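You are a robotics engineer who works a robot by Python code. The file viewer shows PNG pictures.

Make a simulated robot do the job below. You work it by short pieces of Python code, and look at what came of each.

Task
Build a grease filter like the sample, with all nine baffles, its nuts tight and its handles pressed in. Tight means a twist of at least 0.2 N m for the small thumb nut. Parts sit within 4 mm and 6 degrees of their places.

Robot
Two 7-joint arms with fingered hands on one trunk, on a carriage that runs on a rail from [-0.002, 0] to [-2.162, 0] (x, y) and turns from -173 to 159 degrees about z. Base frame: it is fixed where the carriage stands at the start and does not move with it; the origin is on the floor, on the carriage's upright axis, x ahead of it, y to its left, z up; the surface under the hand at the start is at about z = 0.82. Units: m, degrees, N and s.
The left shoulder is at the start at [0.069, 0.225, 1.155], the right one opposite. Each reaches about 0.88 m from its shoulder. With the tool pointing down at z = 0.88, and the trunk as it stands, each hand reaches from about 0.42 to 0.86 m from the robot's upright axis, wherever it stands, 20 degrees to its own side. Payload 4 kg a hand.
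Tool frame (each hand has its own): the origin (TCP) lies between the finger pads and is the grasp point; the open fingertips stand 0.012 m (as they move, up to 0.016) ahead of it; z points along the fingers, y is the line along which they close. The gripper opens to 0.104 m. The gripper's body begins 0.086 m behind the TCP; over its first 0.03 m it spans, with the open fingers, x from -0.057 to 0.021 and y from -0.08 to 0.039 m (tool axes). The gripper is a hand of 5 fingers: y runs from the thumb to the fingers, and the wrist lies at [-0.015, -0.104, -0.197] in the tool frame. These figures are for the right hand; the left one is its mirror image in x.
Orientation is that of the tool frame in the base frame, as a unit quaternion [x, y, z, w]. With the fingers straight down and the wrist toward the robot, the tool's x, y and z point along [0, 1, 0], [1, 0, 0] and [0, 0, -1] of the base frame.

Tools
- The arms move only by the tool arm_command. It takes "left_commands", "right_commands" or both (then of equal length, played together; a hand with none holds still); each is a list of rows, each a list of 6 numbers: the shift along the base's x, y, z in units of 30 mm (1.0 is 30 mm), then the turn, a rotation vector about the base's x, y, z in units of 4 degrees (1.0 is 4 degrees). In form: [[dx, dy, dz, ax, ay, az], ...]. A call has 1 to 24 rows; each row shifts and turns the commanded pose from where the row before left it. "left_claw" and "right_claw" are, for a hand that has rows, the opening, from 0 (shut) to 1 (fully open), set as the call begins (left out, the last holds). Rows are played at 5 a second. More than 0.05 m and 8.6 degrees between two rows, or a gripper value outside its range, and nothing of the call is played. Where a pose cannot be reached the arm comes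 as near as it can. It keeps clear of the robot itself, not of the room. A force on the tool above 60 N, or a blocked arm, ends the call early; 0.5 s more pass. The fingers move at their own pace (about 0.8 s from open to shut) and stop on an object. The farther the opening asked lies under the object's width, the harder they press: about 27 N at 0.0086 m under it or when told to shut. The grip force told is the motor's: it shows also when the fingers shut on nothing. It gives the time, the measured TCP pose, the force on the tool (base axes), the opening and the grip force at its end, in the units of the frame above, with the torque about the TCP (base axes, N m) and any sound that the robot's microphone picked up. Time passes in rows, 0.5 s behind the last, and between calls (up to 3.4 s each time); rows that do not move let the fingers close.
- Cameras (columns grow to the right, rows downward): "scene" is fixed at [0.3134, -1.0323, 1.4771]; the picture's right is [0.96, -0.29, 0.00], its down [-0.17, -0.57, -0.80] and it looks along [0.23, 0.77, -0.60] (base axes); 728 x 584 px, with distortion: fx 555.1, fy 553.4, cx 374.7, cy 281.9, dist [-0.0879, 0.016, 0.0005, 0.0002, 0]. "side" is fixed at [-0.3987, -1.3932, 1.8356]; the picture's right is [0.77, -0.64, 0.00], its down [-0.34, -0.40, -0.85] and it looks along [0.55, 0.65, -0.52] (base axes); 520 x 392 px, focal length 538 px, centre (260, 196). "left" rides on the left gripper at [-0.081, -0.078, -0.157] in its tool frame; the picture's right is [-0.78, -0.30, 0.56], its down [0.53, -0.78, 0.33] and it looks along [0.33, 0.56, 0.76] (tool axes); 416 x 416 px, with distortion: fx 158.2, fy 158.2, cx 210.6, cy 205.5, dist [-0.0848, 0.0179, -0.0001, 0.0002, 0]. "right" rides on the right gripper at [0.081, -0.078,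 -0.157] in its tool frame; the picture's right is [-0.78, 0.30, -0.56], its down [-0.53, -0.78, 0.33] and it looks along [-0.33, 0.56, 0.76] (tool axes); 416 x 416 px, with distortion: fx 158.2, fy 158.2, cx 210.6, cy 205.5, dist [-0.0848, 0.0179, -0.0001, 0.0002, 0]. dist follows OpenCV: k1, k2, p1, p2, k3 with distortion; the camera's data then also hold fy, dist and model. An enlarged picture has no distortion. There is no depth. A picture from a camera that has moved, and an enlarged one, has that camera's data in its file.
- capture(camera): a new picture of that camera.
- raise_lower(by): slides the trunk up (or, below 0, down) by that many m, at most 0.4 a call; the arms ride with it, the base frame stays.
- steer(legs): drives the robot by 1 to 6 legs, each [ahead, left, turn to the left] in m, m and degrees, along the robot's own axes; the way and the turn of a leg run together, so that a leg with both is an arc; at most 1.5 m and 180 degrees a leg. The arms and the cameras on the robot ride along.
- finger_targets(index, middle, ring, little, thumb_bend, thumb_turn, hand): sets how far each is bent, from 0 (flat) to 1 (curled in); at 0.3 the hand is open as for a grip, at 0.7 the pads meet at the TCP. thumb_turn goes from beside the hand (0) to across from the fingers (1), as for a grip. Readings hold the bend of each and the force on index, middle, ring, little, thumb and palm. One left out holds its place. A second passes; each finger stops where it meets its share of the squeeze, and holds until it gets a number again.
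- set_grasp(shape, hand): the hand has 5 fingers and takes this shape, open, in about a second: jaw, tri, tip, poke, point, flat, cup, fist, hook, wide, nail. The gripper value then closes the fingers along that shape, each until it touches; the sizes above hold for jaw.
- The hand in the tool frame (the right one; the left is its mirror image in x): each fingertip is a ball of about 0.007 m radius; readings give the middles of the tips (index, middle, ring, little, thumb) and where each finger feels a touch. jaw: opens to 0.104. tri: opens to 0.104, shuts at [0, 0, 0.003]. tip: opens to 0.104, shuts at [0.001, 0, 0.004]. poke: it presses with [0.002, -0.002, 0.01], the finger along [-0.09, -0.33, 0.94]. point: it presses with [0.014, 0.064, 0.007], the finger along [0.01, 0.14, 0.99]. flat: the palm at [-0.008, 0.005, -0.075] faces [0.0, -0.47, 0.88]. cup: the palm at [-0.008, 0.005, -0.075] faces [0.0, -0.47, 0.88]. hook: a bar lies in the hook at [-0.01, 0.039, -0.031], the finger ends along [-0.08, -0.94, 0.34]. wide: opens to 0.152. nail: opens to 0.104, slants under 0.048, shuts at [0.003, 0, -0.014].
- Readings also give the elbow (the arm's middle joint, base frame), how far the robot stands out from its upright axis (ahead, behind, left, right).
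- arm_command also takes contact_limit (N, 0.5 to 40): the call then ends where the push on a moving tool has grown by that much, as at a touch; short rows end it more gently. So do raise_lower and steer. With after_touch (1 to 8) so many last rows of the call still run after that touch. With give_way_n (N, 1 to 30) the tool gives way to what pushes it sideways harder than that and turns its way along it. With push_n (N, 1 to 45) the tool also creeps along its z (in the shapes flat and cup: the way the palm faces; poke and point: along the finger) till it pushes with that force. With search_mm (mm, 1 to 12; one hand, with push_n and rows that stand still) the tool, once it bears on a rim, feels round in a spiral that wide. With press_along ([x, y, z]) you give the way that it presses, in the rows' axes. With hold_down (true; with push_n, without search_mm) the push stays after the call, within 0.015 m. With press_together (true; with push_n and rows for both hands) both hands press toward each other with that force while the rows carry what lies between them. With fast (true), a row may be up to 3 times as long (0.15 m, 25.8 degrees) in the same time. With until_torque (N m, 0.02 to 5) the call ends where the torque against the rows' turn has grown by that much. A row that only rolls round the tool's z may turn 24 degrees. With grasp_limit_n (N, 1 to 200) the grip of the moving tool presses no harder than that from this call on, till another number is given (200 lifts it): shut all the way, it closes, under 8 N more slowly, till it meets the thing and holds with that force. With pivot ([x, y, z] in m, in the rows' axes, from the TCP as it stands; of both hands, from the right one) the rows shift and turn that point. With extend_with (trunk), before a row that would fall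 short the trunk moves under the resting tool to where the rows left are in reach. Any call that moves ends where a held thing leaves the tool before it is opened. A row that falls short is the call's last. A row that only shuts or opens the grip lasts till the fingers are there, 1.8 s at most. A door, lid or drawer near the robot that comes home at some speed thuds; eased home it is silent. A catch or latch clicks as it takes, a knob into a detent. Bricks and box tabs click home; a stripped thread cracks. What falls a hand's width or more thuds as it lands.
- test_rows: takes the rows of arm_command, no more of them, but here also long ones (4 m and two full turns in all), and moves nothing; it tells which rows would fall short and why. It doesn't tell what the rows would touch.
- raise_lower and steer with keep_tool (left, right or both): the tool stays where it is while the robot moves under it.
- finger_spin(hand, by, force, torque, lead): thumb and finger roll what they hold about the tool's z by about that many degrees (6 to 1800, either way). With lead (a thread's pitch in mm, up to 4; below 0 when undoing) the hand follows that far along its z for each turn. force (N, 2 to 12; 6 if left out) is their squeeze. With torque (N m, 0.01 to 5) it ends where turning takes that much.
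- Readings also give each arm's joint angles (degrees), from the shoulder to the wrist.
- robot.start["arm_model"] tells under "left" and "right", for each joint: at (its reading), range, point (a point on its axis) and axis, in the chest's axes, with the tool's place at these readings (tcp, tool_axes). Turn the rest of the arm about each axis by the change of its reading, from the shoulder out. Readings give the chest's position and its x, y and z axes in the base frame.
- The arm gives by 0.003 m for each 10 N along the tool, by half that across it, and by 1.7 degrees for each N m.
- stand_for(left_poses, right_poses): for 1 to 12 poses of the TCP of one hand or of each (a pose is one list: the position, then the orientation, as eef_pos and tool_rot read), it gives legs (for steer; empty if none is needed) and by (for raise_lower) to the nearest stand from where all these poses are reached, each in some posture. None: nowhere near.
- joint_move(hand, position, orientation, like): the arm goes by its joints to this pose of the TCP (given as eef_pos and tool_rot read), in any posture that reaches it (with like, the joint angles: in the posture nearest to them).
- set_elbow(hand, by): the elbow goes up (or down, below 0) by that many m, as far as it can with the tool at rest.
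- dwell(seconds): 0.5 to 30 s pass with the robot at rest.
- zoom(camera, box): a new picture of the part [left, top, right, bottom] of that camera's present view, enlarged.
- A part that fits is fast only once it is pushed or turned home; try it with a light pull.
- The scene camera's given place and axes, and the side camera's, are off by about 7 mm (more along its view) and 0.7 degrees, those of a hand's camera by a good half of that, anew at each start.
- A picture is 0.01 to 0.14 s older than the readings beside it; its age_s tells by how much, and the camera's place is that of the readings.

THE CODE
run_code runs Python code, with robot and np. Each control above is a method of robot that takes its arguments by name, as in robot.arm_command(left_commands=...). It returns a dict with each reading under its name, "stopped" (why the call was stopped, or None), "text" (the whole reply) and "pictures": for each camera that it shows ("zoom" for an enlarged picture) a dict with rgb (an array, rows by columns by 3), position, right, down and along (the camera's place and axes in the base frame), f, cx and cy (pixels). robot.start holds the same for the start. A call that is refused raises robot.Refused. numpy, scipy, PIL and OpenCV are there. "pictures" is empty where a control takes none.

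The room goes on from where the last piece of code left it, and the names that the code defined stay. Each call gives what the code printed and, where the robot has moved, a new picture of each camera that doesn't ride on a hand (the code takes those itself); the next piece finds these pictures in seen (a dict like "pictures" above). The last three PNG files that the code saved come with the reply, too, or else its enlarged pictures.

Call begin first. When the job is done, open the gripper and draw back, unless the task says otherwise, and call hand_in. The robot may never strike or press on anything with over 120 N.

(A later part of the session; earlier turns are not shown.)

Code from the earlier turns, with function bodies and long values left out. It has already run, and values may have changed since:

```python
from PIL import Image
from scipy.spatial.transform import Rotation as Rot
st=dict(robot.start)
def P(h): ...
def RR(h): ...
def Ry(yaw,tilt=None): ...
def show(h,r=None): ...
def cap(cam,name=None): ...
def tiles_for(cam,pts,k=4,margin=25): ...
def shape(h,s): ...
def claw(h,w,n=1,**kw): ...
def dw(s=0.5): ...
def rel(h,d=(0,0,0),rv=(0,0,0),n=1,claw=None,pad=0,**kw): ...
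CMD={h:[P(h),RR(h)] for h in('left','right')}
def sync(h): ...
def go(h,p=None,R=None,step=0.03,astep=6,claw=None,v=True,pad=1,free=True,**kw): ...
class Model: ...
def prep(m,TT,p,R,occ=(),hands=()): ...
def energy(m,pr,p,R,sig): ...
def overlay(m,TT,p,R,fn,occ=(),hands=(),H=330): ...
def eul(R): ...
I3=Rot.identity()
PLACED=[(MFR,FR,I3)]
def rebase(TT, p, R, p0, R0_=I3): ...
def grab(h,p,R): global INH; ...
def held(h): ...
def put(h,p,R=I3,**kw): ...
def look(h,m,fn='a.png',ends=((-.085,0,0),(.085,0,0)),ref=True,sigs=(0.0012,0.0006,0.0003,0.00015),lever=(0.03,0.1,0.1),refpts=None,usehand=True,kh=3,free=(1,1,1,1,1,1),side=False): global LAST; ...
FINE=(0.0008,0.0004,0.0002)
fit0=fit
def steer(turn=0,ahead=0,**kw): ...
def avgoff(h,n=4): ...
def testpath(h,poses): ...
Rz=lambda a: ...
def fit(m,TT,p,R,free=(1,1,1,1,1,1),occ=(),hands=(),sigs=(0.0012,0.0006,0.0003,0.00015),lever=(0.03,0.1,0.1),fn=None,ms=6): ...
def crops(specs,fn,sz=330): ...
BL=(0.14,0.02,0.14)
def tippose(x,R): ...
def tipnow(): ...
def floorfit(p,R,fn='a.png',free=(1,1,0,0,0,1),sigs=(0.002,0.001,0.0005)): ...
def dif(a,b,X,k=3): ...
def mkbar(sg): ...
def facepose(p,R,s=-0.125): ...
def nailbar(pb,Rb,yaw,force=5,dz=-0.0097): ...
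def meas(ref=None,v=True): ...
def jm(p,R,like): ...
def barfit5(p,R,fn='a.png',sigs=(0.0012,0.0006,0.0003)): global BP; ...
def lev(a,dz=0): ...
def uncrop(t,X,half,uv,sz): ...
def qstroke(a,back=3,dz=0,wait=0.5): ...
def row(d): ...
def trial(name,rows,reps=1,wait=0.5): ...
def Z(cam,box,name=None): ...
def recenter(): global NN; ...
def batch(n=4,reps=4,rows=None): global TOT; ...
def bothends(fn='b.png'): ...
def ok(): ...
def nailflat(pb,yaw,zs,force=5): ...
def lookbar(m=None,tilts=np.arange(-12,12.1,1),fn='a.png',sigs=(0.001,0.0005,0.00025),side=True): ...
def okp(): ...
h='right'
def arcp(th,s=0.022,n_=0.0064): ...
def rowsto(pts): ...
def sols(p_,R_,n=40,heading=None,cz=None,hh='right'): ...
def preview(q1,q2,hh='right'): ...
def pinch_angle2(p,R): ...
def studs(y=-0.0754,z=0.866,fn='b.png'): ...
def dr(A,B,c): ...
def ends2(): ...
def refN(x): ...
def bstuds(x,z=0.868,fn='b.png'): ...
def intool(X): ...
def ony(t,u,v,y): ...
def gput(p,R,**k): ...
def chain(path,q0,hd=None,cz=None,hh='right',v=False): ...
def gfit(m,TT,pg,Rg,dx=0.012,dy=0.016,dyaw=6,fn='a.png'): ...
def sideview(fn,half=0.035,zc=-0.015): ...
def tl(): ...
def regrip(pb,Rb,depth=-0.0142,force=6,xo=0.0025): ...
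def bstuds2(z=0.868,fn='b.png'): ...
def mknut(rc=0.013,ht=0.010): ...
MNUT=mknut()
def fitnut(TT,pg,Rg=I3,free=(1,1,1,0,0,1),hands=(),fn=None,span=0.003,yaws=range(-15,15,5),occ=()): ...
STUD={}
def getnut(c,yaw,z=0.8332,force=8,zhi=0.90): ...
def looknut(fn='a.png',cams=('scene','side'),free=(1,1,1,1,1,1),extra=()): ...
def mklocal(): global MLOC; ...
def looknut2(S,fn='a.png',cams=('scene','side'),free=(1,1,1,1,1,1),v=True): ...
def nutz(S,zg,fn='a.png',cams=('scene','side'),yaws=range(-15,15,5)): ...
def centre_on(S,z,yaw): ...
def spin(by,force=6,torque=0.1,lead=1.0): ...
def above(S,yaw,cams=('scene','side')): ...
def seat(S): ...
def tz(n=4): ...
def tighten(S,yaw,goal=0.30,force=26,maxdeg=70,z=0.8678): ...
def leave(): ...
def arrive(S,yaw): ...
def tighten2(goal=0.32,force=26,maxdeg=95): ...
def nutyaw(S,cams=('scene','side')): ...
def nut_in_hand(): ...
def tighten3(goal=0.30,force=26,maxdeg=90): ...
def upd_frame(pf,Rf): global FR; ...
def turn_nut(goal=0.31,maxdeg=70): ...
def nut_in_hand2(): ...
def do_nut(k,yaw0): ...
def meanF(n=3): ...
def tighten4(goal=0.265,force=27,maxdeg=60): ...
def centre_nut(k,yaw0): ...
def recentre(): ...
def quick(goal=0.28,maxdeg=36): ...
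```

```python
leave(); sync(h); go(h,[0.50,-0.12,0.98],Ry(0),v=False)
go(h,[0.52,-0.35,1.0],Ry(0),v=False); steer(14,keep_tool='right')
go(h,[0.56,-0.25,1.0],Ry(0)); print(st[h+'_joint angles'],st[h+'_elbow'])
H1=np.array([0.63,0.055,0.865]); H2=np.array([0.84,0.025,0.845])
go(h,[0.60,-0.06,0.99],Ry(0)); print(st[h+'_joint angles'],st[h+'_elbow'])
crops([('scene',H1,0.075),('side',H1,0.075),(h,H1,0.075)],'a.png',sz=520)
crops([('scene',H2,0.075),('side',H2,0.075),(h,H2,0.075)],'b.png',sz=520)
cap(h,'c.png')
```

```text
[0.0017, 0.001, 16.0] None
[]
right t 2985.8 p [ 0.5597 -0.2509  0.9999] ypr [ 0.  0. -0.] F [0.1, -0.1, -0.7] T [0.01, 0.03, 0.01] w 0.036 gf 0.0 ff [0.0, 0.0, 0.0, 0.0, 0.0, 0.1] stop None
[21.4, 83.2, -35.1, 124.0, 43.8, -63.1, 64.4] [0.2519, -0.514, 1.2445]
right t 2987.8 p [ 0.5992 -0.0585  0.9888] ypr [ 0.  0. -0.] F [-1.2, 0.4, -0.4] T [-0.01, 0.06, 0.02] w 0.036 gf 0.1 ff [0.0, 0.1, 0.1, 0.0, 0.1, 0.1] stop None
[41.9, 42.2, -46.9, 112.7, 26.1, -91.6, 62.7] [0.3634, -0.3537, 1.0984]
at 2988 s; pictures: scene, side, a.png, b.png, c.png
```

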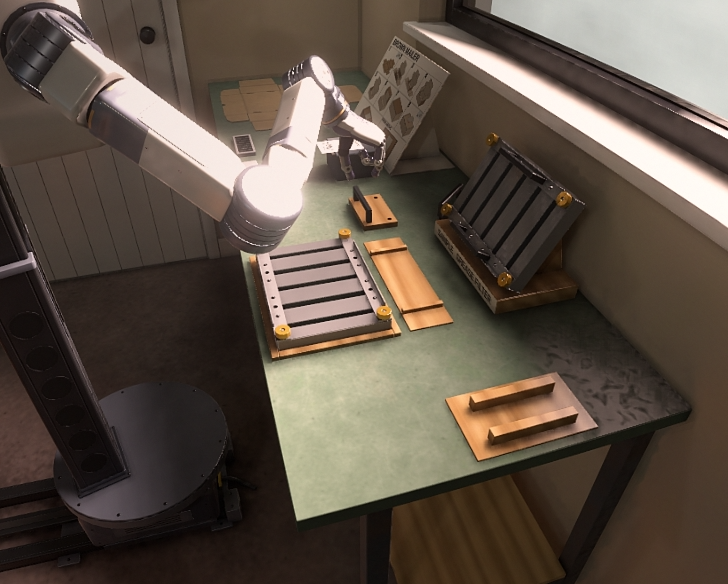

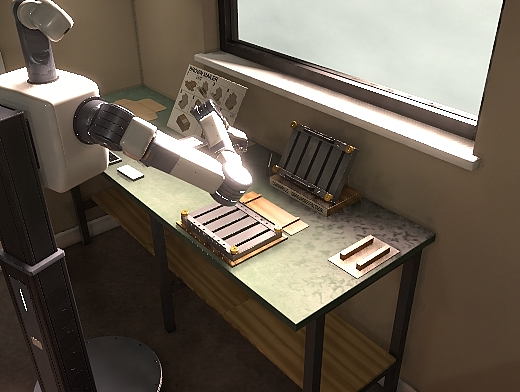

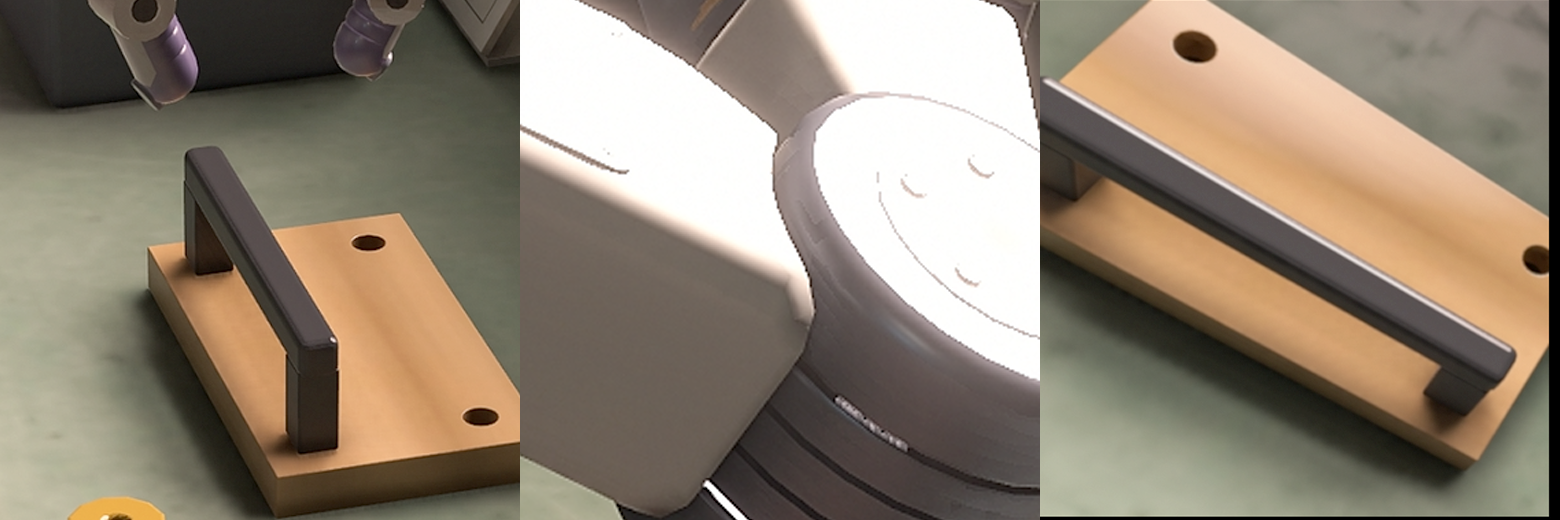

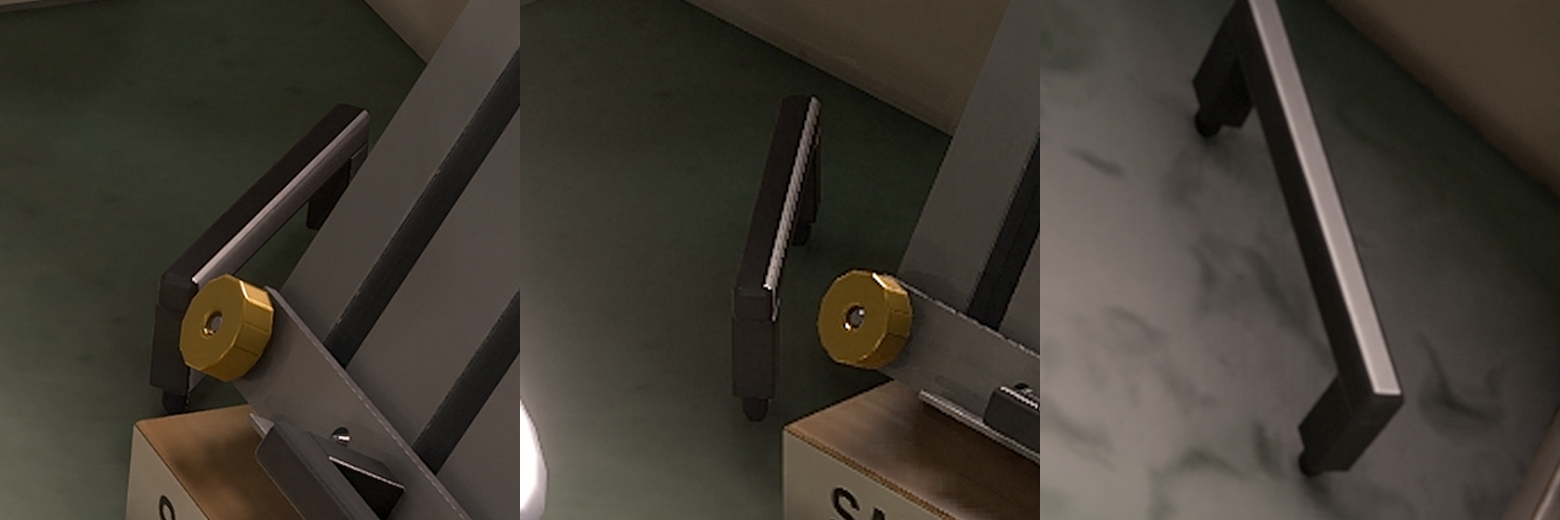

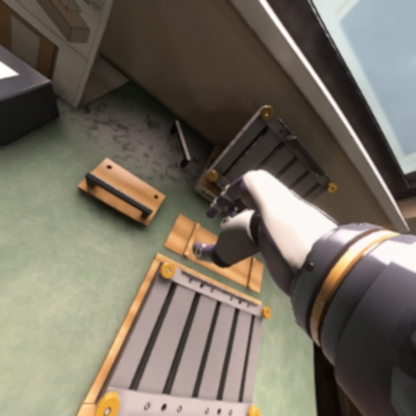

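```python
def mkhandle(H=0.035,tb=0.010,w=0.006,Lh=0.060,peg=0.0):
    m=Model()
    for y in (-w,w):
        m.seg((-Lh,y,H),(Lh,y,H),0.002); m.seg((-Lh+2*w,y,H-tb),(Lh-2*w,y,H-tb),0.002)
        for s in (-1,1):
            m.seg((s*Lh,y,H),(s*Lh,y,0)); m.seg((s*(Lh-2*w),y,H-tb),(s*(Lh-2*w),y,0)); m.seg((s*Lh,y,0),(s*(Lh-2*w),y,0))
    for s in (-1,1):
        for x,z in ((Lh,H),(Lh,0),(Lh-2*w,0)): m.seg((s*x,-w,z),(s*x,w,z))
        m.box(np.array([s*Lh,-w,0]),np.array([s*(Lh-2*w),w,H]))
    m.box(np.array([-Lh,-w,H-tb]),np.array([Lh,w,H]))
    return m.done()
HL=(0.035,0.06,0.06)
E1=[H1+[0,s*0.05,0] for s in (-1,1)]
TT1=tiles_for('scene',E1,k=6,margin=60)+tiles_for(h,E1,k=4,margin=45)
t_=TT1[0]; print(len(TT1))
MH=mkhandle()
def gridfit(m,TT,pg,Rg,sp=(0.008,0.008,0.004),dyaw=(0,),sig=0.0012,step=0.002):
    pr=prep(m,TT,pg,Rg,(),()); best=(-1e9,)
    for a in np.arange(-sp[0],sp[0]+1e-6,step):
        for b in np.arange(-sp[1],sp[1]+1e-6,step):
            for c in np.arange(-sp[2],sp[2]+1e-6,step):
                for y in dyaw:
                    e=energy(m,pr,pg+[a,b,c],Rz(y)*Rg,sig)
                    if e>best[0]: best=(e,pg+[a,b,c],Rz(y)*Rg)
    return best[1],best[2]
pg,Rg=gridfit(MH,TT1,np.array([0.63,0.055,0.836]),Rz(90),sp=(0.012,0.016,0.006))
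best=None
for H_ in (0.033,0.034,0.035,0.036,0.038):
    for tb in (0.009,0.010,0.012):
        m=mkhandle(H_,tb); p_,R_,q=fit0(m,TT1,pg,Rg,(1,1,1,0,0,1),(),(),(0.0008,0.0004,0.0002),HL,None); print(H_,tb,p_,eul(R_)[2],round(q,3))
        if best is None or q>best[0]: best=(q,H_,tb,p_,R_)
MH=mkhandle(best[1],best[2]); pH1,RH1,q=fit0(MH,TT1,best[3],best[4],(1,1,1,0,0,1),(),(),(0.0004,0.0002),HL,'a.png')
```

```text
3
0.033 0.009 [0.6312 0.0602 0.8336] 89.81 0.872
0.033 0.01 [0.6311 0.0601 0.8336] 89.86 0.853
0.033 0.012 [0.6311 0.0601 0.8336] 89.85 0.851
0.034 0.009 [0.631  0.0601 0.8333] 89.87 0.904
0.034 0.01 [0.631  0.06   0.8332] 89.88 0.873
0.034 0.012 [0.631  0.06   0.8332] 89.89 0.869
0.035 0.009 [0.631  0.0601 0.8327] 89.89 0.889
0.035 0.01 [0.631  0.0601 0.8326] 89.87 0.851
0.035 0.012 [0.631  0.06   0.8323] 89.89 0.841
0.036 0.009 [0.631  0.0601 0.8314] 89.88 0.874
0.036 0.01 [0.631  0.06   0.8312] 89.89 0.843
0.036 0.012 [0.631  0.06   0.8311] 89.89 0.839
0.038 0.009 [0.631  0.0601 0.8295] 89.88 0.858
0.038 0.01 [0.631  0.0601 0.8292] 89.88 0.824
0.038 0.012 [0.6311 0.0601 0.8333] 89.84 0.818
at 2988 s; pictures: a.png
```

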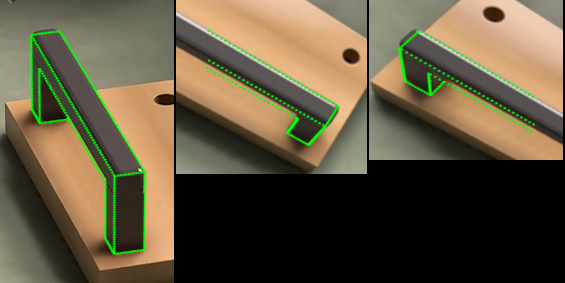

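```python
TH1=TT1[1:]
go(h,[0.60,-0.30,1.0],Ry(0),v=False)
TS1=tiles_for('scene',E1,k=6,margin=60)+tiles_for('side',E1,k=6,margin=40)
res_=[]
for Lh in (0.060,0.061,0.062,0.063):
  for w in (0.0055,0.006):
    for H_ in (0.033,0.034,0.035):
        m=mkhandle(H_,0.009,w,Lh); p_,R_,q=fit0(m,TS1,pH1+[0,0.001,0],RH1,(1,1,1,0,0,1),(),(),(0.0006,0.0003),HL,None); res_.append((round(q,3),Lh,w,H_,np.round(p_,4),round(eul(R_)[2],2)))
res_.sort(key=lambda a:-a[0]); 
for a_ in res_[:6]: print(a_)
_,Lh,w,H_,p_,yw=res_[0]; MH=mkhandle(H_,0.009,w,Lh); pH1,RH1,q=fit0(MH,TS1,p_,Rz(yw),(1,1,1,0,0,1),(),(),(0.0004,0.0002),HL,'t.png')
im=Image.open('t.png'); im.resize((im.size[0]*2,im.size[1]*2),Image.BICUBIC).save('a.png')
crops([('side',H1,0.075),('scene',[0.79,-0.21,0.89],0.085),('side',[0.79,-0.21,0.89],0.085)],'b.png',sz=520)
```

```text
(np.float64(0.747), 0.06, 0.006, 0.034, array([0.6321, 0.0638, 0.8311]), np.float64(89.97))
(np.float64(0.737), 0.06, 0.006, 0.035, array([0.6323, 0.0646, 0.8301]), np.float64(90.0))
(np.float64(0.726), 0.063, 0.006, 0.034, array([0.6372, 0.0822, 0.8213]), np.float64(89.57))
(np.float64(0.725), 0.061, 0.006, 0.034, array([0.6325, 0.0655, 0.8302]), np.float64(89.74))
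(np.float64(0.723), 0.061, 0.006, 0.035, array([0.6325, 0.0658, 0.8296]), np.float64(89.76))
(np.float64(0.718), 0.06, 0.006, 0.033, array([0.6318, 0.0628, 0.8321]), np.float64(89.91))
at 2990 s; pictures: scene, side, t.png, a.png, b.png
```

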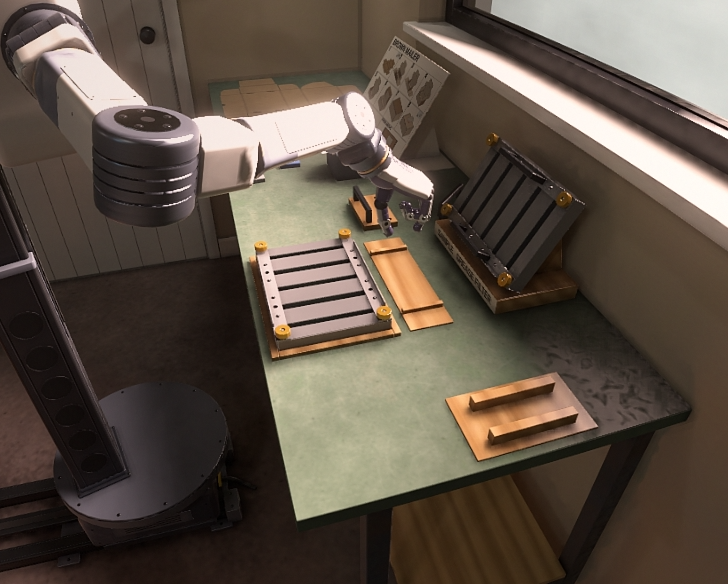

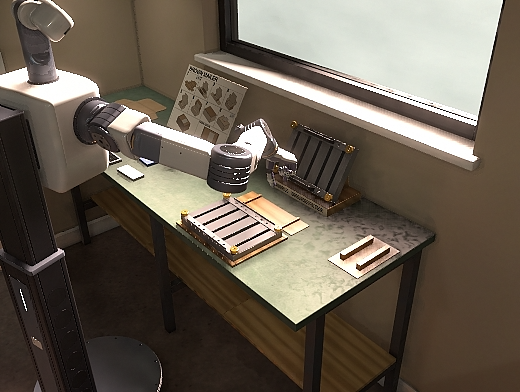

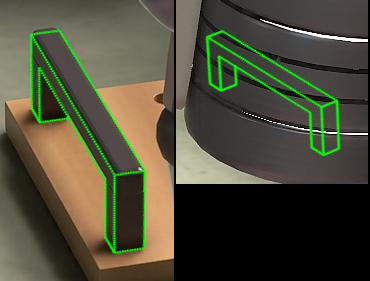

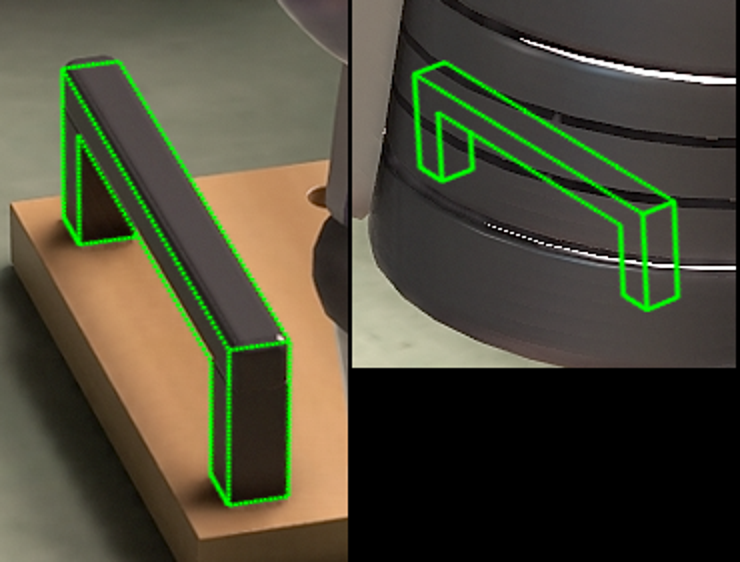

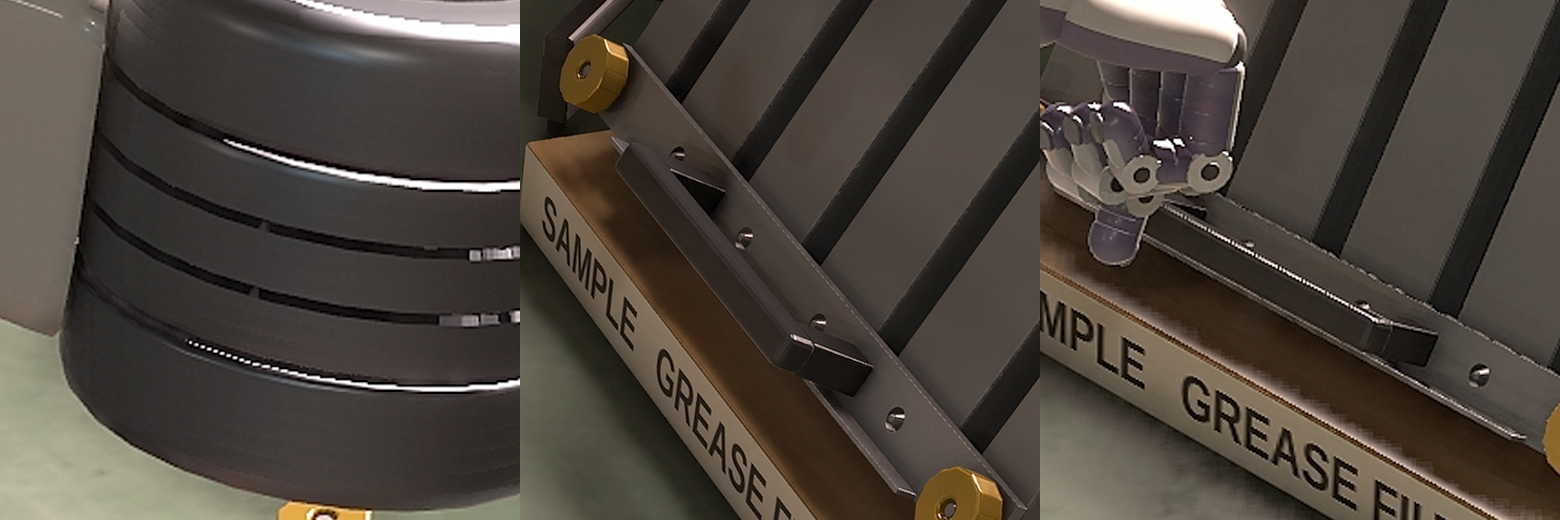

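```python
MH=mkhandle(0.034,0.009,0.006,0.060)
pH1,RH1,q=fit0(MH,TS1[:1]+TH1,np.array([0.631,0.0605,0.833]),Rz(90),(1,1,1,0,0,1),(),(),(0.0006,0.0003),HL,None); print(pH1,eul(RH1),q)
go(h,[0.60,-0.06,0.97],Ry(0),v=False); shape(h,'tri'); claw(h,0.030,3); sync(h)
tg=np.array([pH1[0]+0.0005,pH1[1]+0.0005,pH1[2]+0.034-0.0045+0.0037])
testpath(h,[(tg+[0,0,0.04],Ry(0)),(tg,Ry(0)),(tg+[0,0,0.05],Ry(0)),([0.554,-0.21,0.92],Ry(0)),([0.554,-0.21,0.887],Ry(0))])
go(h,tg+[0,0,0.04],Ry(0)); print(st[h+'_joint angles'],st[h+'_elbow'])
go(h,tg+[0,0,0.022],step=0.01,v=False); o=avgoff(h,3)
r=go(h,tg-o,step=0.003,contact_limit=3,free=False); print(st[h+'_fingertips'])
crops([('scene',tg,0.04),('side',tg,0.04),(h,tg,0.035)],'b.png',sz=450)
```

```text
[0.631  0.0601 0.8333] [ 0.    0.   89.87] 0.9481449126480899
every row is in reach
right t 2997.4 p [0.6331 0.0616 0.9072] ypr [ 0.  0. -0.] F [-0.6, -1.3, -0.1] T [-0.01, -0.02, -0.02] w 0.0292 gf 0.1 ff [0.0, 0.1, 0.0, 0.0, 0.1, 0.0] stop None
[44.4, 21.2, -54.9, 88.0, 13.5, -83.7, 64.5] [0.3819, -0.2358, 1.064]
[[-0.0006 -0.0011 -0.0001]
 [ 0.0008  0.0004 -0.0008]
 [-0.0001  0.0004  0.0004]]
right t 3003.9 p [0.6312 0.0609 0.8675] ypr [ 0.  0. -0.] F [0.3, 0.3, -0.3] T [0.02, -0.02, 0.01] w 0.0292 gf 0.0 ff [0.0, 0.0, 0.0, 0.0, 0.0, 0.1] stop None
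[[0.0086, 0.0221, 0.0043], [-0.0076, 0.0218, 0.0043], [-0.025, -0.0073, -0.0548], [-0.0362, -0.0082, -0.0618], [-0.0001, -0.023, 0.0025]]
at 3004 s; pictures: scene, side, b.png
```

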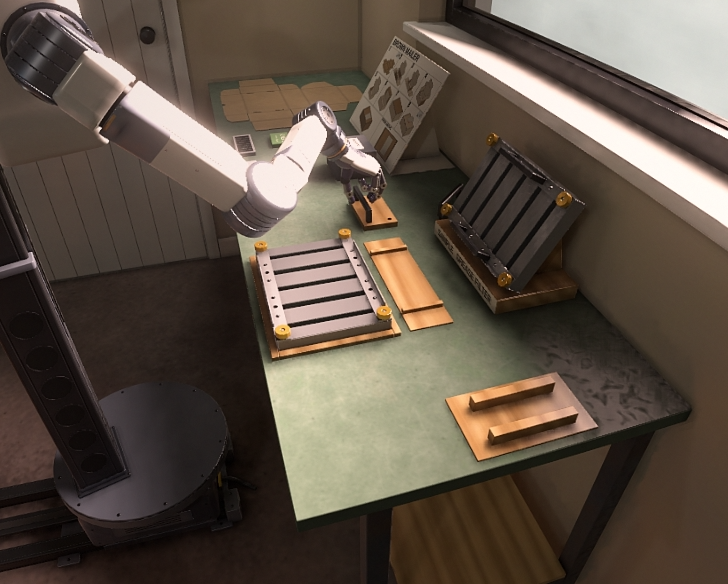

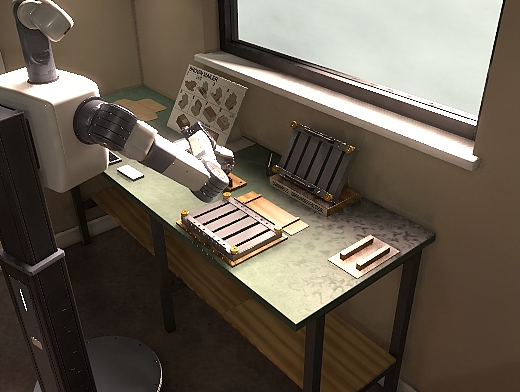

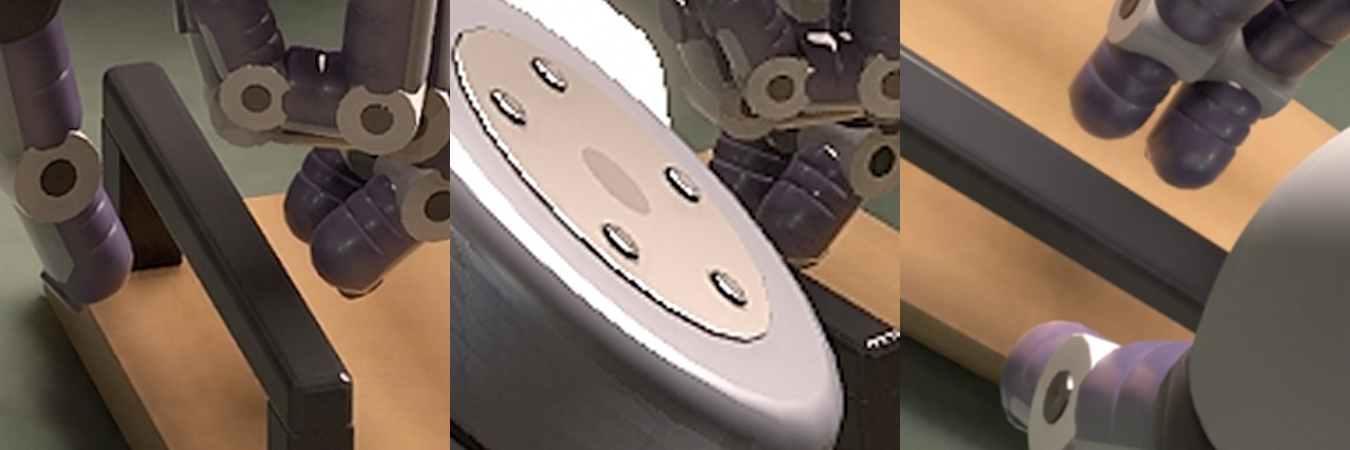

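```python
rel(h,[0,0,-0.0017],n=1,pad=1)
claw(h,0.0,5,grasp_limit_n=12); show(h); print(st[h+'_fingertips'],st[h+'_touch']); grab(h,pH1,RH1)
r=go(h,CMD[h][0]+[0,0,0.016],step=0.002,contact_limit=6,free=False)
if not r['stopped']:
    go(h,CMD[h][0]+[0,0,0.03],step=0.01,free=False); dw(); print(st[h+'_fingertips'],st[h+'_touch'])
    HE=((-.054,0,0.01),(.054,0,0.01))
    look(h,MH,ends=HE,ref=False,lever=HL,sigs=(0.0015,0.0008,0.0004,0.0002)); print(INH[0],eul(INH[1]))
    p_,R_=held(h); crops([('scene',p_+R_.apply([-0.054,0,0]),0.02),('side',p_+R_.apply([-0.054,0,0]),0.02),(h,p_+R_.apply([0.054,0,0]),0.02)],'b.png',sz=450)
```

```text
right t 3006.8 p [0.6299 0.0614 0.8641] ypr [ 0.  0. -0.] F [-0.2, 0.4, 0.1] T [0.01, 0.02, -0.03] w 0.0081 gf 12.3 ff [5.8, 5.4, 0.1, 0.1, 11.0, 0.1] stop None
[[0.0095, 0.0112, 0.0039], [-0.008, 0.0111, 0.0041], [-0.0248, -0.006, -0.0643], [-0.0358, -0.0057, -0.0698], [0.0, -0.0108, 0.0035]] [[0.0089, 0.0064, 0.0042], [-0.0078, 0.0062, 0.0045], None, None, [0.0001, -0.0061, 0.0027]]
right t 3009.0 p [0.6296 0.0601 0.8816] ypr [ 0.  0. -0.] F [-0.3, -0.2, -0.7] T [0.0, 0.01, -0.01] w 0.0069 gf 11.8 ff [5.8, 5.2, 0.0, 0.0, 11.0, 0.1] stop None
right t 3010.1 p [0.6307 0.0605 0.9106] ypr [ 0.  0. -0.] F [-0.7, 0.1, -0.2] T [0.0, 0.02, -0.02] w 0.0069 gf 12.2 ff [5.7, 5.2, 0.0, 0.1, 11.0, 0.2] stop None
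[[0.0095, 0.0112, 0.0039], [-0.008, 0.0111, 0.0041], [-0.0248, -0.0054, -0.0649], [-0.0374, -0.0058, -0.0702], [0.0006, -0.0113, 0.0033]] [[0.0084, 0.006, 0.0051], [-0.0076, 0.0062, 0.0031], None, None, [0.001, -0.0058, 0.0034]]
part [0.631  0.0601 0.8794] [-0.91  1.19 89.79] q 1.01 vs guess [-0.1 -0.   0.2]
[-0.0006 -0.0006  0.0315] [179.09  -1.19   0.21]
at 3011 s; pictures: scene, side, a.png, b.png
```

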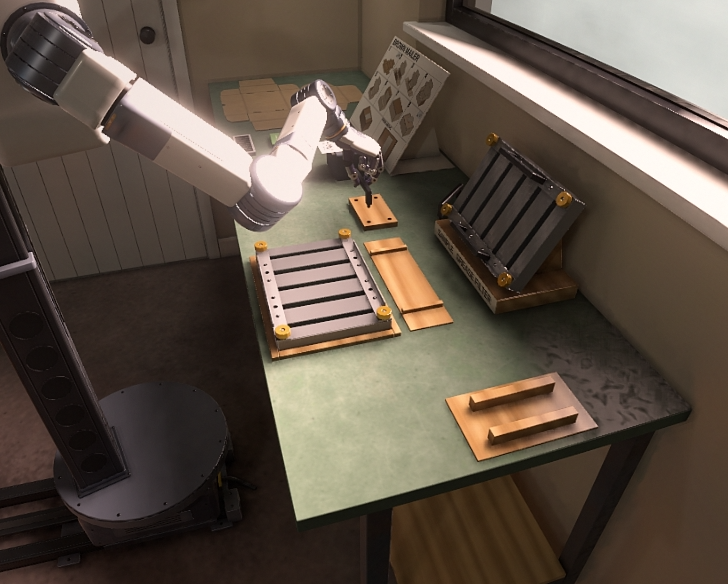

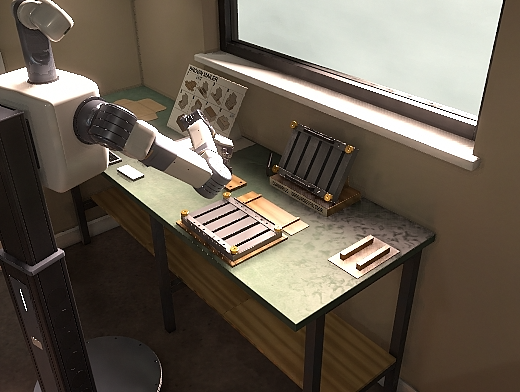

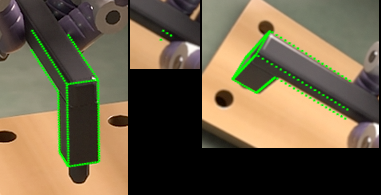

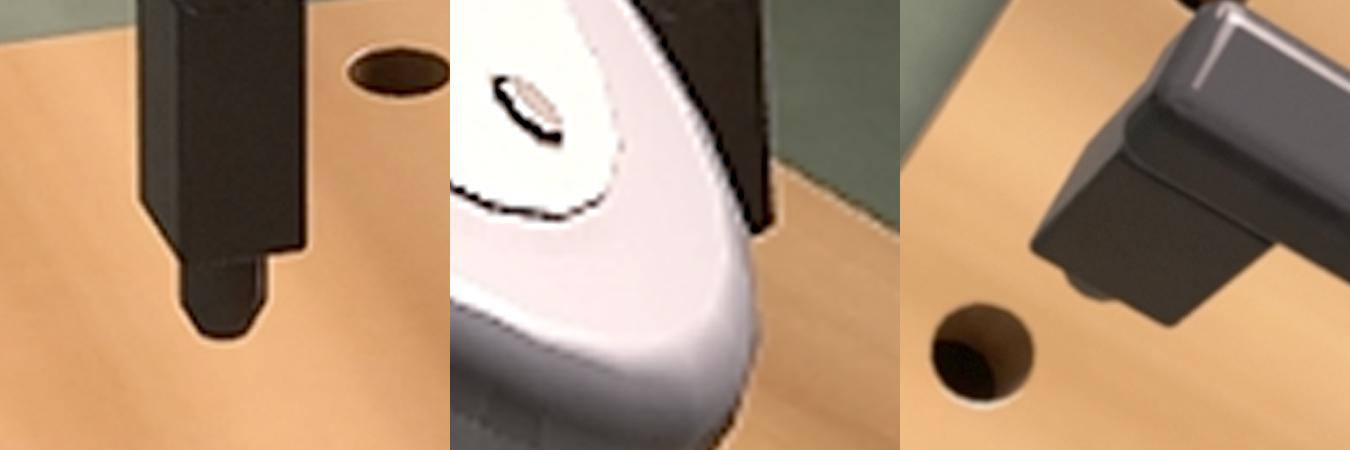

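```python
def refit_bars(ks=(12,13),cams=('scene',)):
    for k in ks:
        m,p_,R_=PLACED[k]; p_=np.array([p_[0],p_[1],0.8546]); EE=[p_+R_.apply([s,0,0]) for s in (-.09,-.03,.03,.09)]
        TT=[]
        for c in cams: TT+=tiles_for(c,EE,k=6,margin=60)
        occ=[(MNUT,np.array([STUD[j][0],STUD[j][1],0.8693]),I3) for j in STUD]+PLACED[14:]
        p2,R2,q=fit(m,TT,p_,R_,free=(1,1,0,0,0,1),hands=[h],occ=occ,lever=BL,sigs=(0.0012,0.0006,0.0003,0.00015)); print(k,np.round(p2,4),np.round((p2-p_)*1e3,2),eul(R2),round(q,2)); PLACED[k]=(m,p2,R2)
    mklocal()
go(h,CMD[h][0]+[0,0,0.02],v=False); refit_bars()
pbar,Rbar=PLACED[13][1:]; RHT=Rbar*Rz(180); print(eul(RHT))
put(h,[pbar[0],pbar[1],0.897],RHT,step=0.02); print(st[h+'_joint angles'],st[h+'_elbow'])
put(h,[pbar[0],pbar[1],0.871],RHT,step=0.008,free=False); dw()
def lookh(k,side=True,fn='a.png'):
    p,R=held(h); pb,Rb=PLACED[k][1:]; E=[R.apply(e)+p for e in HE]
    TT=tiles_for('scene',E,k=6,margin=70)+(tiles_for('side',E,k=6,margin=40) if side else [])
    sy=np.sign(RR(h).apply([1,0,0])[1])
    TH_=tiles_for(h,[np.array([pb[0],pb[1]+sy*d,0.86]) for d in (0.054,0.09,0.02)]+E,k=3,margin=45)
    occ=[(MH,p,R)]+[(MNUT,np.array([STUD[j][0],STUD[j][1],0.8693]),I3) for j in STUD]
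    pf,Rf,q=fit(PLACED[k][0],TH_,pb,Rb,free=(1,1,0,0,0,1),occ=occ,hands=[h],lever=BL,sigs=(0.0012,0.0006,0.0003,0.0002),fn='c.png')
    print('hand cam sees bar off',np.round((pf-pb)*1e3,2),eul(Rf*Rb.inv()),round(q,2)); TT+=rebase(TH_,pf,Rf,pb,Rb)
    p2,R2,q=fit(MH,TT,p,R,hands=[h],occ=PLACED[12:],fn=fn,sigs=FINE,lever=HL); grab(h,p2,R2)
    for s in (-1,1):
        tip=p2+R2.apply([s*0.054,0,-0.0103]); hl=min([pb+Rb.apply([t*0.054,0,0]) for t in (-1,1)],key=lambda x:np.linalg.norm(x-tip)); print('  peg',s,np.round((tip-hl)*1e3,1))
    print('handle',p2,eul(R2),round(q,2)); return p2,R2
def pegs(k,fn='b.png'):
    pb=PLACED[k][1]; crops([('scene',pb+[0,-0.054,0.005],0.018),('side',pb+[0,-0.054,0.005],0.018),(h,pb+[0,0.054*np.sign(RR(h).apply([1,0,0])[1]),0.005],0.018),('side',pb+[0,0.054,0.005],0.018)],fn)
lookh(13); pegs(13)
```

```text
12 [ 0.378  -0.2116  0.8546] [-1.77 -2.13  0.  ] [ 0.    0.   89.49] 1.11
13 [ 0.554  -0.2099  0.8546] [ 0.11 -0.25  0.  ] [  0.     0.   -90.31] 1.15
[ 0.    0.   89.69]
right t 3014.6 p [ 0.5521 -0.2099  0.9284] ypr [-0.   0.9  0.9] F [-1.1, 0.4, 0.0] T [0.02, -0.01, 0.0] w 0.0085 gf 11.9 ff [7.1, 4.7, 0.1, 0.0, 11.8, 0.1] stop None
[18.6, 70.7, -39.4, 120.7, 31.4, -65.4, 67.3] [0.2654, -0.4882, 1.1738]
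right t 3015.9 p [ 0.5554 -0.2086  0.9006] ypr [-0.   0.8  1.5] F [-0.6, -0.1, 0.1] T [-0.02, -0.03, 0.0] w 0.0085 gf 11.9 ff [7.0, 4.7, 0.0, 0.0, 11.7, 0.1] stop None
hand cam sees bar off [ 0.59 -0.03  0.  ] [0.   0.   0.02] 1.22
  peg -1 [-1.5 -1.3  6.8]
  peg 1 [-0.2 -1.4  1.2]
handle [ 0.5538 -0.2107  0.8688] [ 4.15  2.97 88.97] 0.86
at 3016 s; pictures: scene, side, c.png, a.png, b.png
```

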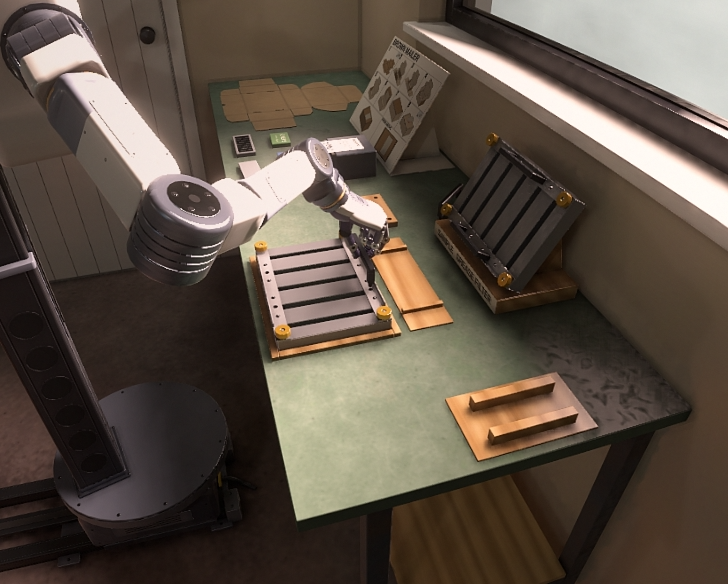

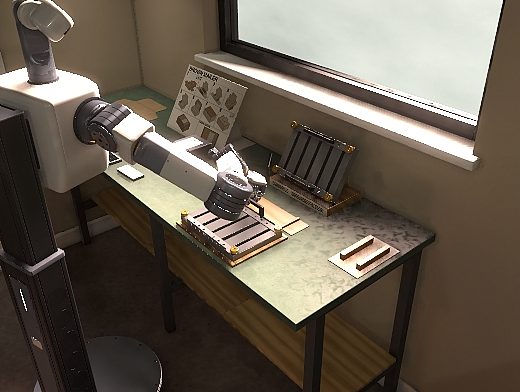

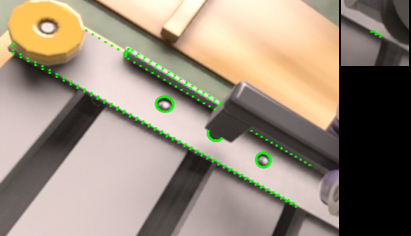

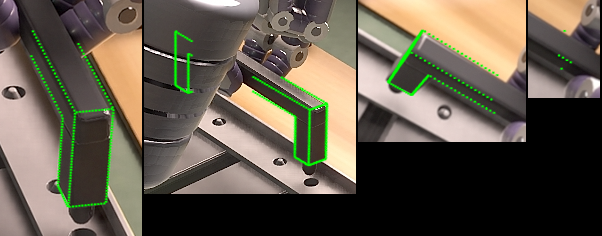

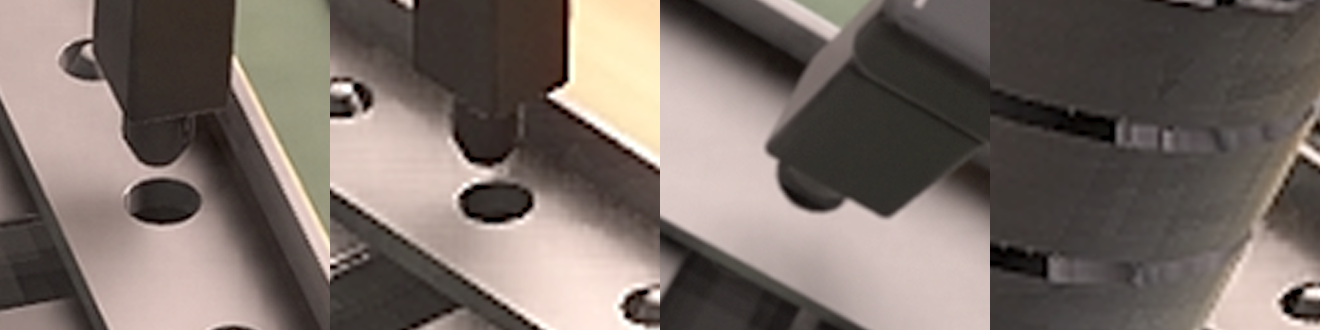

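```python
def alignh(k,z=0.8675,it=4,side=True):
    pb,Rb=PLACED[k][1:]; Rt=Rb if abs(eul(Rb*held(h)[1].inv())[2])<90 else Rb*Rz(180); tgt=np.array([pb[0],pb[1],z])
    for i in range(it):
        p,R=held(h); g=1 if i==0 else 0.7
        put(h,p+g*(tgt-p),Rot.from_rotvec(g*(Rt*R.inv()).as_rotvec())*R,step=0.004,astep=2,free=False,v=False); dw()
        p,R=lookh(k,side); a=np.degrees((R*Rt.inv()).as_rotvec()); tip=p+R.apply([0,0,-0.01])-tgt
        if np.abs(tip[:2]).max()<0.0006 and abs(a[2])<0.6 and np.abs(a[:2]).max()<1.3: return True
    return False
print(alignh(13,0.869)); pegs(13); show(h)
```

```text
hand cam sees bar off [0.56 0.2  0.  ] [ 0.    0.   -0.03] 1.21
  peg -1 [-1.   0.1  4.2]
  peg 1 [2.8 0.  5.6]
handle [ 0.5543 -0.2099  0.8698] [-3.18 -0.75 87.66] 0.93
hand cam sees bar off [ 1.26 -0.29  0.  ] [ 0.    0.   -0.05] 1.21
  peg -1 [ 0.7 -0.3  3.2]
  peg 1 [ 0.9 -0.3  4.5]
handle [ 0.555  -0.2103  0.8688] [ 1.17 -0.69 89.59] 0.88
hand cam sees bar off [ 1.03 -0.54  0.  ] [0.   0.   0.05] 1.17
  peg -1 [1.6 1.6 3. ]
  peg 1 [-4.8  1.2 10.5]
handle [ 0.5521 -0.2092  0.8716] [-1.73 -4.   93.06] 0.86
hand cam sees bar off [-0.02 -0.81  0.  ] [0. 0. 0.] 1.2
  peg -1 [ 0.3 -1.1  3.9]
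  peg 1 [ 1.6 -1.2 -0.2]
handle [ 0.5553 -0.2106  0.8667] [ 2.04  2.2  89.01] 0.84
False
right t 3021.5 p [ 0.5543 -0.2074  0.9007] ypr [-0.1 -0.6  0.4] F [0.1, 0.7, 0.2] T [-0.01, 0.01, 0.01] w 0.0071 gf 11.8 ff [6.7, 4.6, 0.0, 0.0, 11.5, 0.1] stop None
at 3022 s; pictures: scene, side, c.png, a.png, b.png
```

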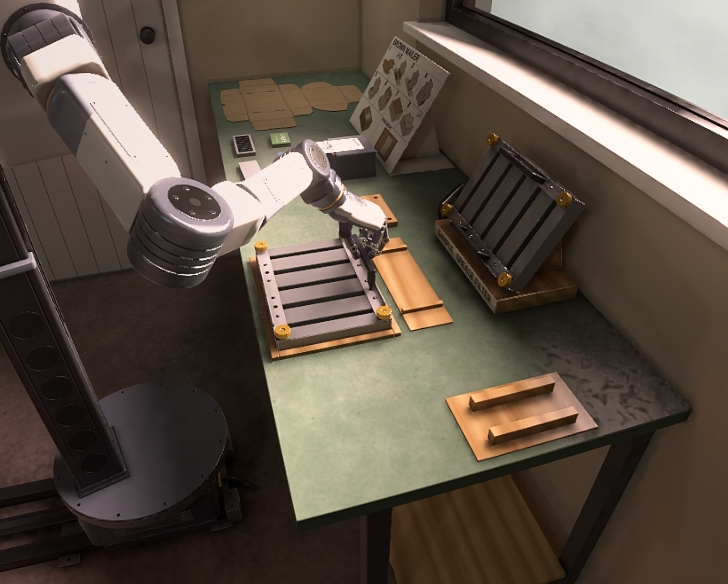

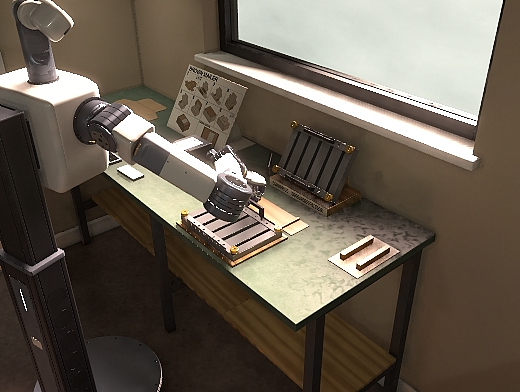

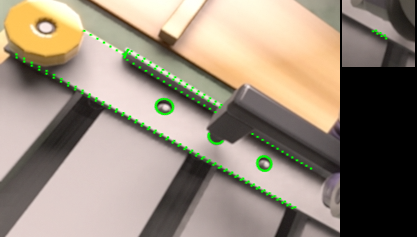

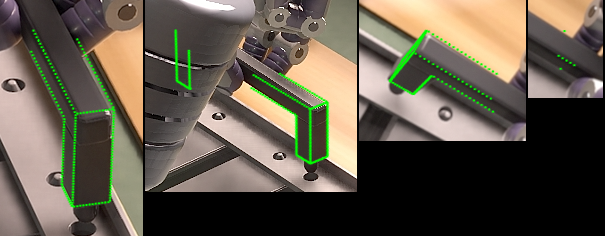

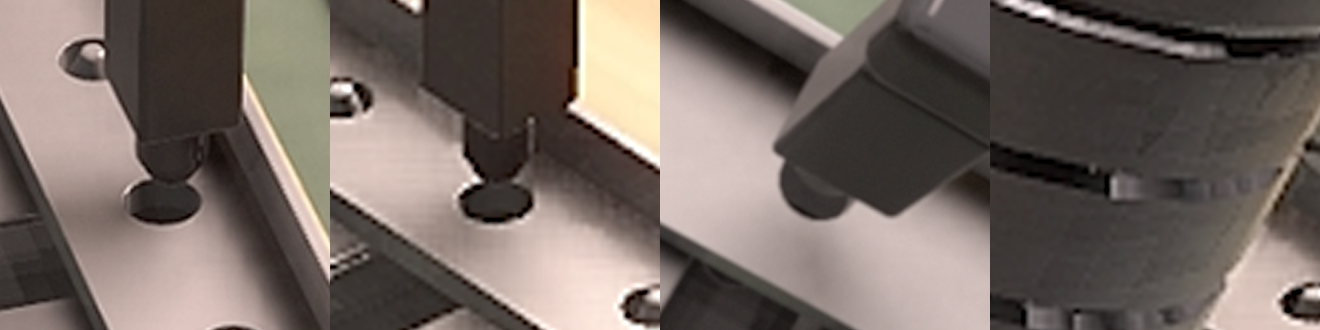

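```python
go(h,CMD[h][0]+[-0.0006,0,0],Ry(-0.2),free=False,v=False); z0_=P(h)[2]
r=go(h,CMD[h][0]+[0,0,-0.009],step=0.001,contact_limit=3,free=False); dw(0.6); show(h); print(P(h)[2]-z0_,st[h+'_fingertips'],st[h+'_touch']); pegs(13)
```

```text
right t 3024.4 p [ 0.5541 -0.2088  0.8927] ypr [-0.2 -0.2  0.2] F [0.4, -1.3, 2.5] T [0.02, -0.02, -0.06] w 0.0082 gf 12.1 ff [6.1, 4.1, 0.1, 0.1, 10.5, 0.1] stop None
right t 3025.0 p [ 0.5541 -0.2087  0.8926] ypr [-0.2 -0.2  0.2] F [-0.3, -2.9, 2.5] T [0.0, 0.0, -0.03] w 0.0082 gf 11.7 ff [6.2, 4.0, 0.1, 0.1, 10.4, 0.0] stop None
-0.007200000000000095 [[0.008, 0.0092, 0.0033], [-0.0085, 0.0097, 0.0025], [-0.0259, -0.004, -0.0655], [-0.0374, -0.0058, -0.0702], [-0.0003, -0.0103, 0.0013]] [[0.0084, 0.0065, 0.0032], [-0.0086, 0.0057, 0.0034], None, None, [-0.0002, -0.0052, 0.0019]]
at 3025 s; pictures: scene, side, b.png
```

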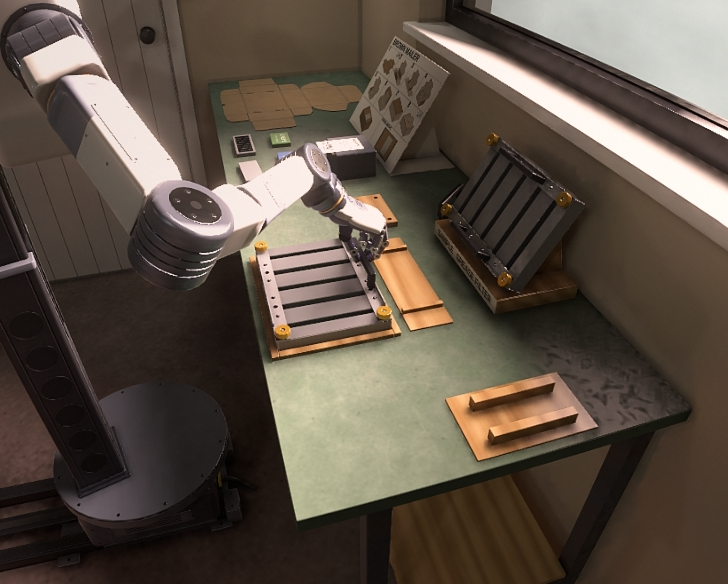

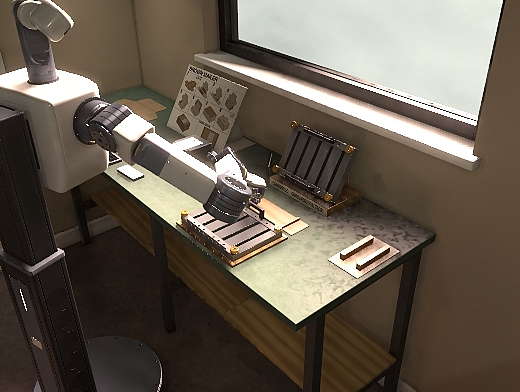

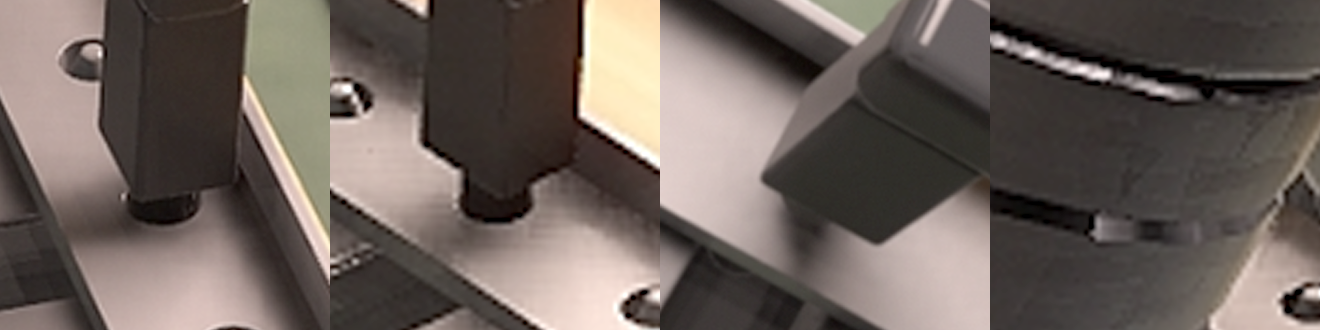

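```python
def expect(k,z,fn='a.png'):
    pb,Rb=PLACED[k][1:]; sy=np.sign(RR(h).apply([1,0,0])[1]); p=np.array([pb[0],pb[1],z])
    TH_=tiles_for(h,[np.array([pb[0],pb[1]+sy*d,0.86]) for d in (0.054,0.09,0.02)],k=3,margin=45)
    occ=[(MH,p,Rb)]+[(MNUT,np.array([STUD[j][0],STUD[j][1],0.8693]),I3) for j in STUD]
    pf,Rf,q=fit(PLACED[k][0],TH_,pb,Rb,free=(1,1,0,0,0,1),occ=occ,hands=[h],lever=BL,sigs=(0.0012,0.0006,0.0003,0.0002)); print(np.round((pf-pb)*1e3,2),q)
    TT=rebase(tiles_for(h,[p+[0,sy*0.054,0.012]],k=6),pf,Rf,pb,Rb)+tiles_for('scene',[p+[0,-0.054,0.015]],k=6)
    overlay(MH,TT,p,Rb,'t.png',(),[h]); im=Image.open('t.png'); im.resize((im.size[0]*2,im.size[1]*2),Image.BICUBIC).save(fn)
rel(h,[0,-0.0005,0],n=1,pad=2); show(h); expect(13,0.861)
```

```text
right t 3025.7 p [ 0.5539 -0.2089  0.8925] ypr [-0.1 -0.1  0.2] F [0.5, -1.5, 2.4] T [0.02, -0.01, -0.03] w 0.0082 gf 11.7 ff [6.3, 4.0, 0.1, 0.0, 10.3, 0.1] stop None
[ 1.62 -0.86  0.  ] 1.142769895972259
at 3026 s; pictures: scene, side, t.png, a.png
```

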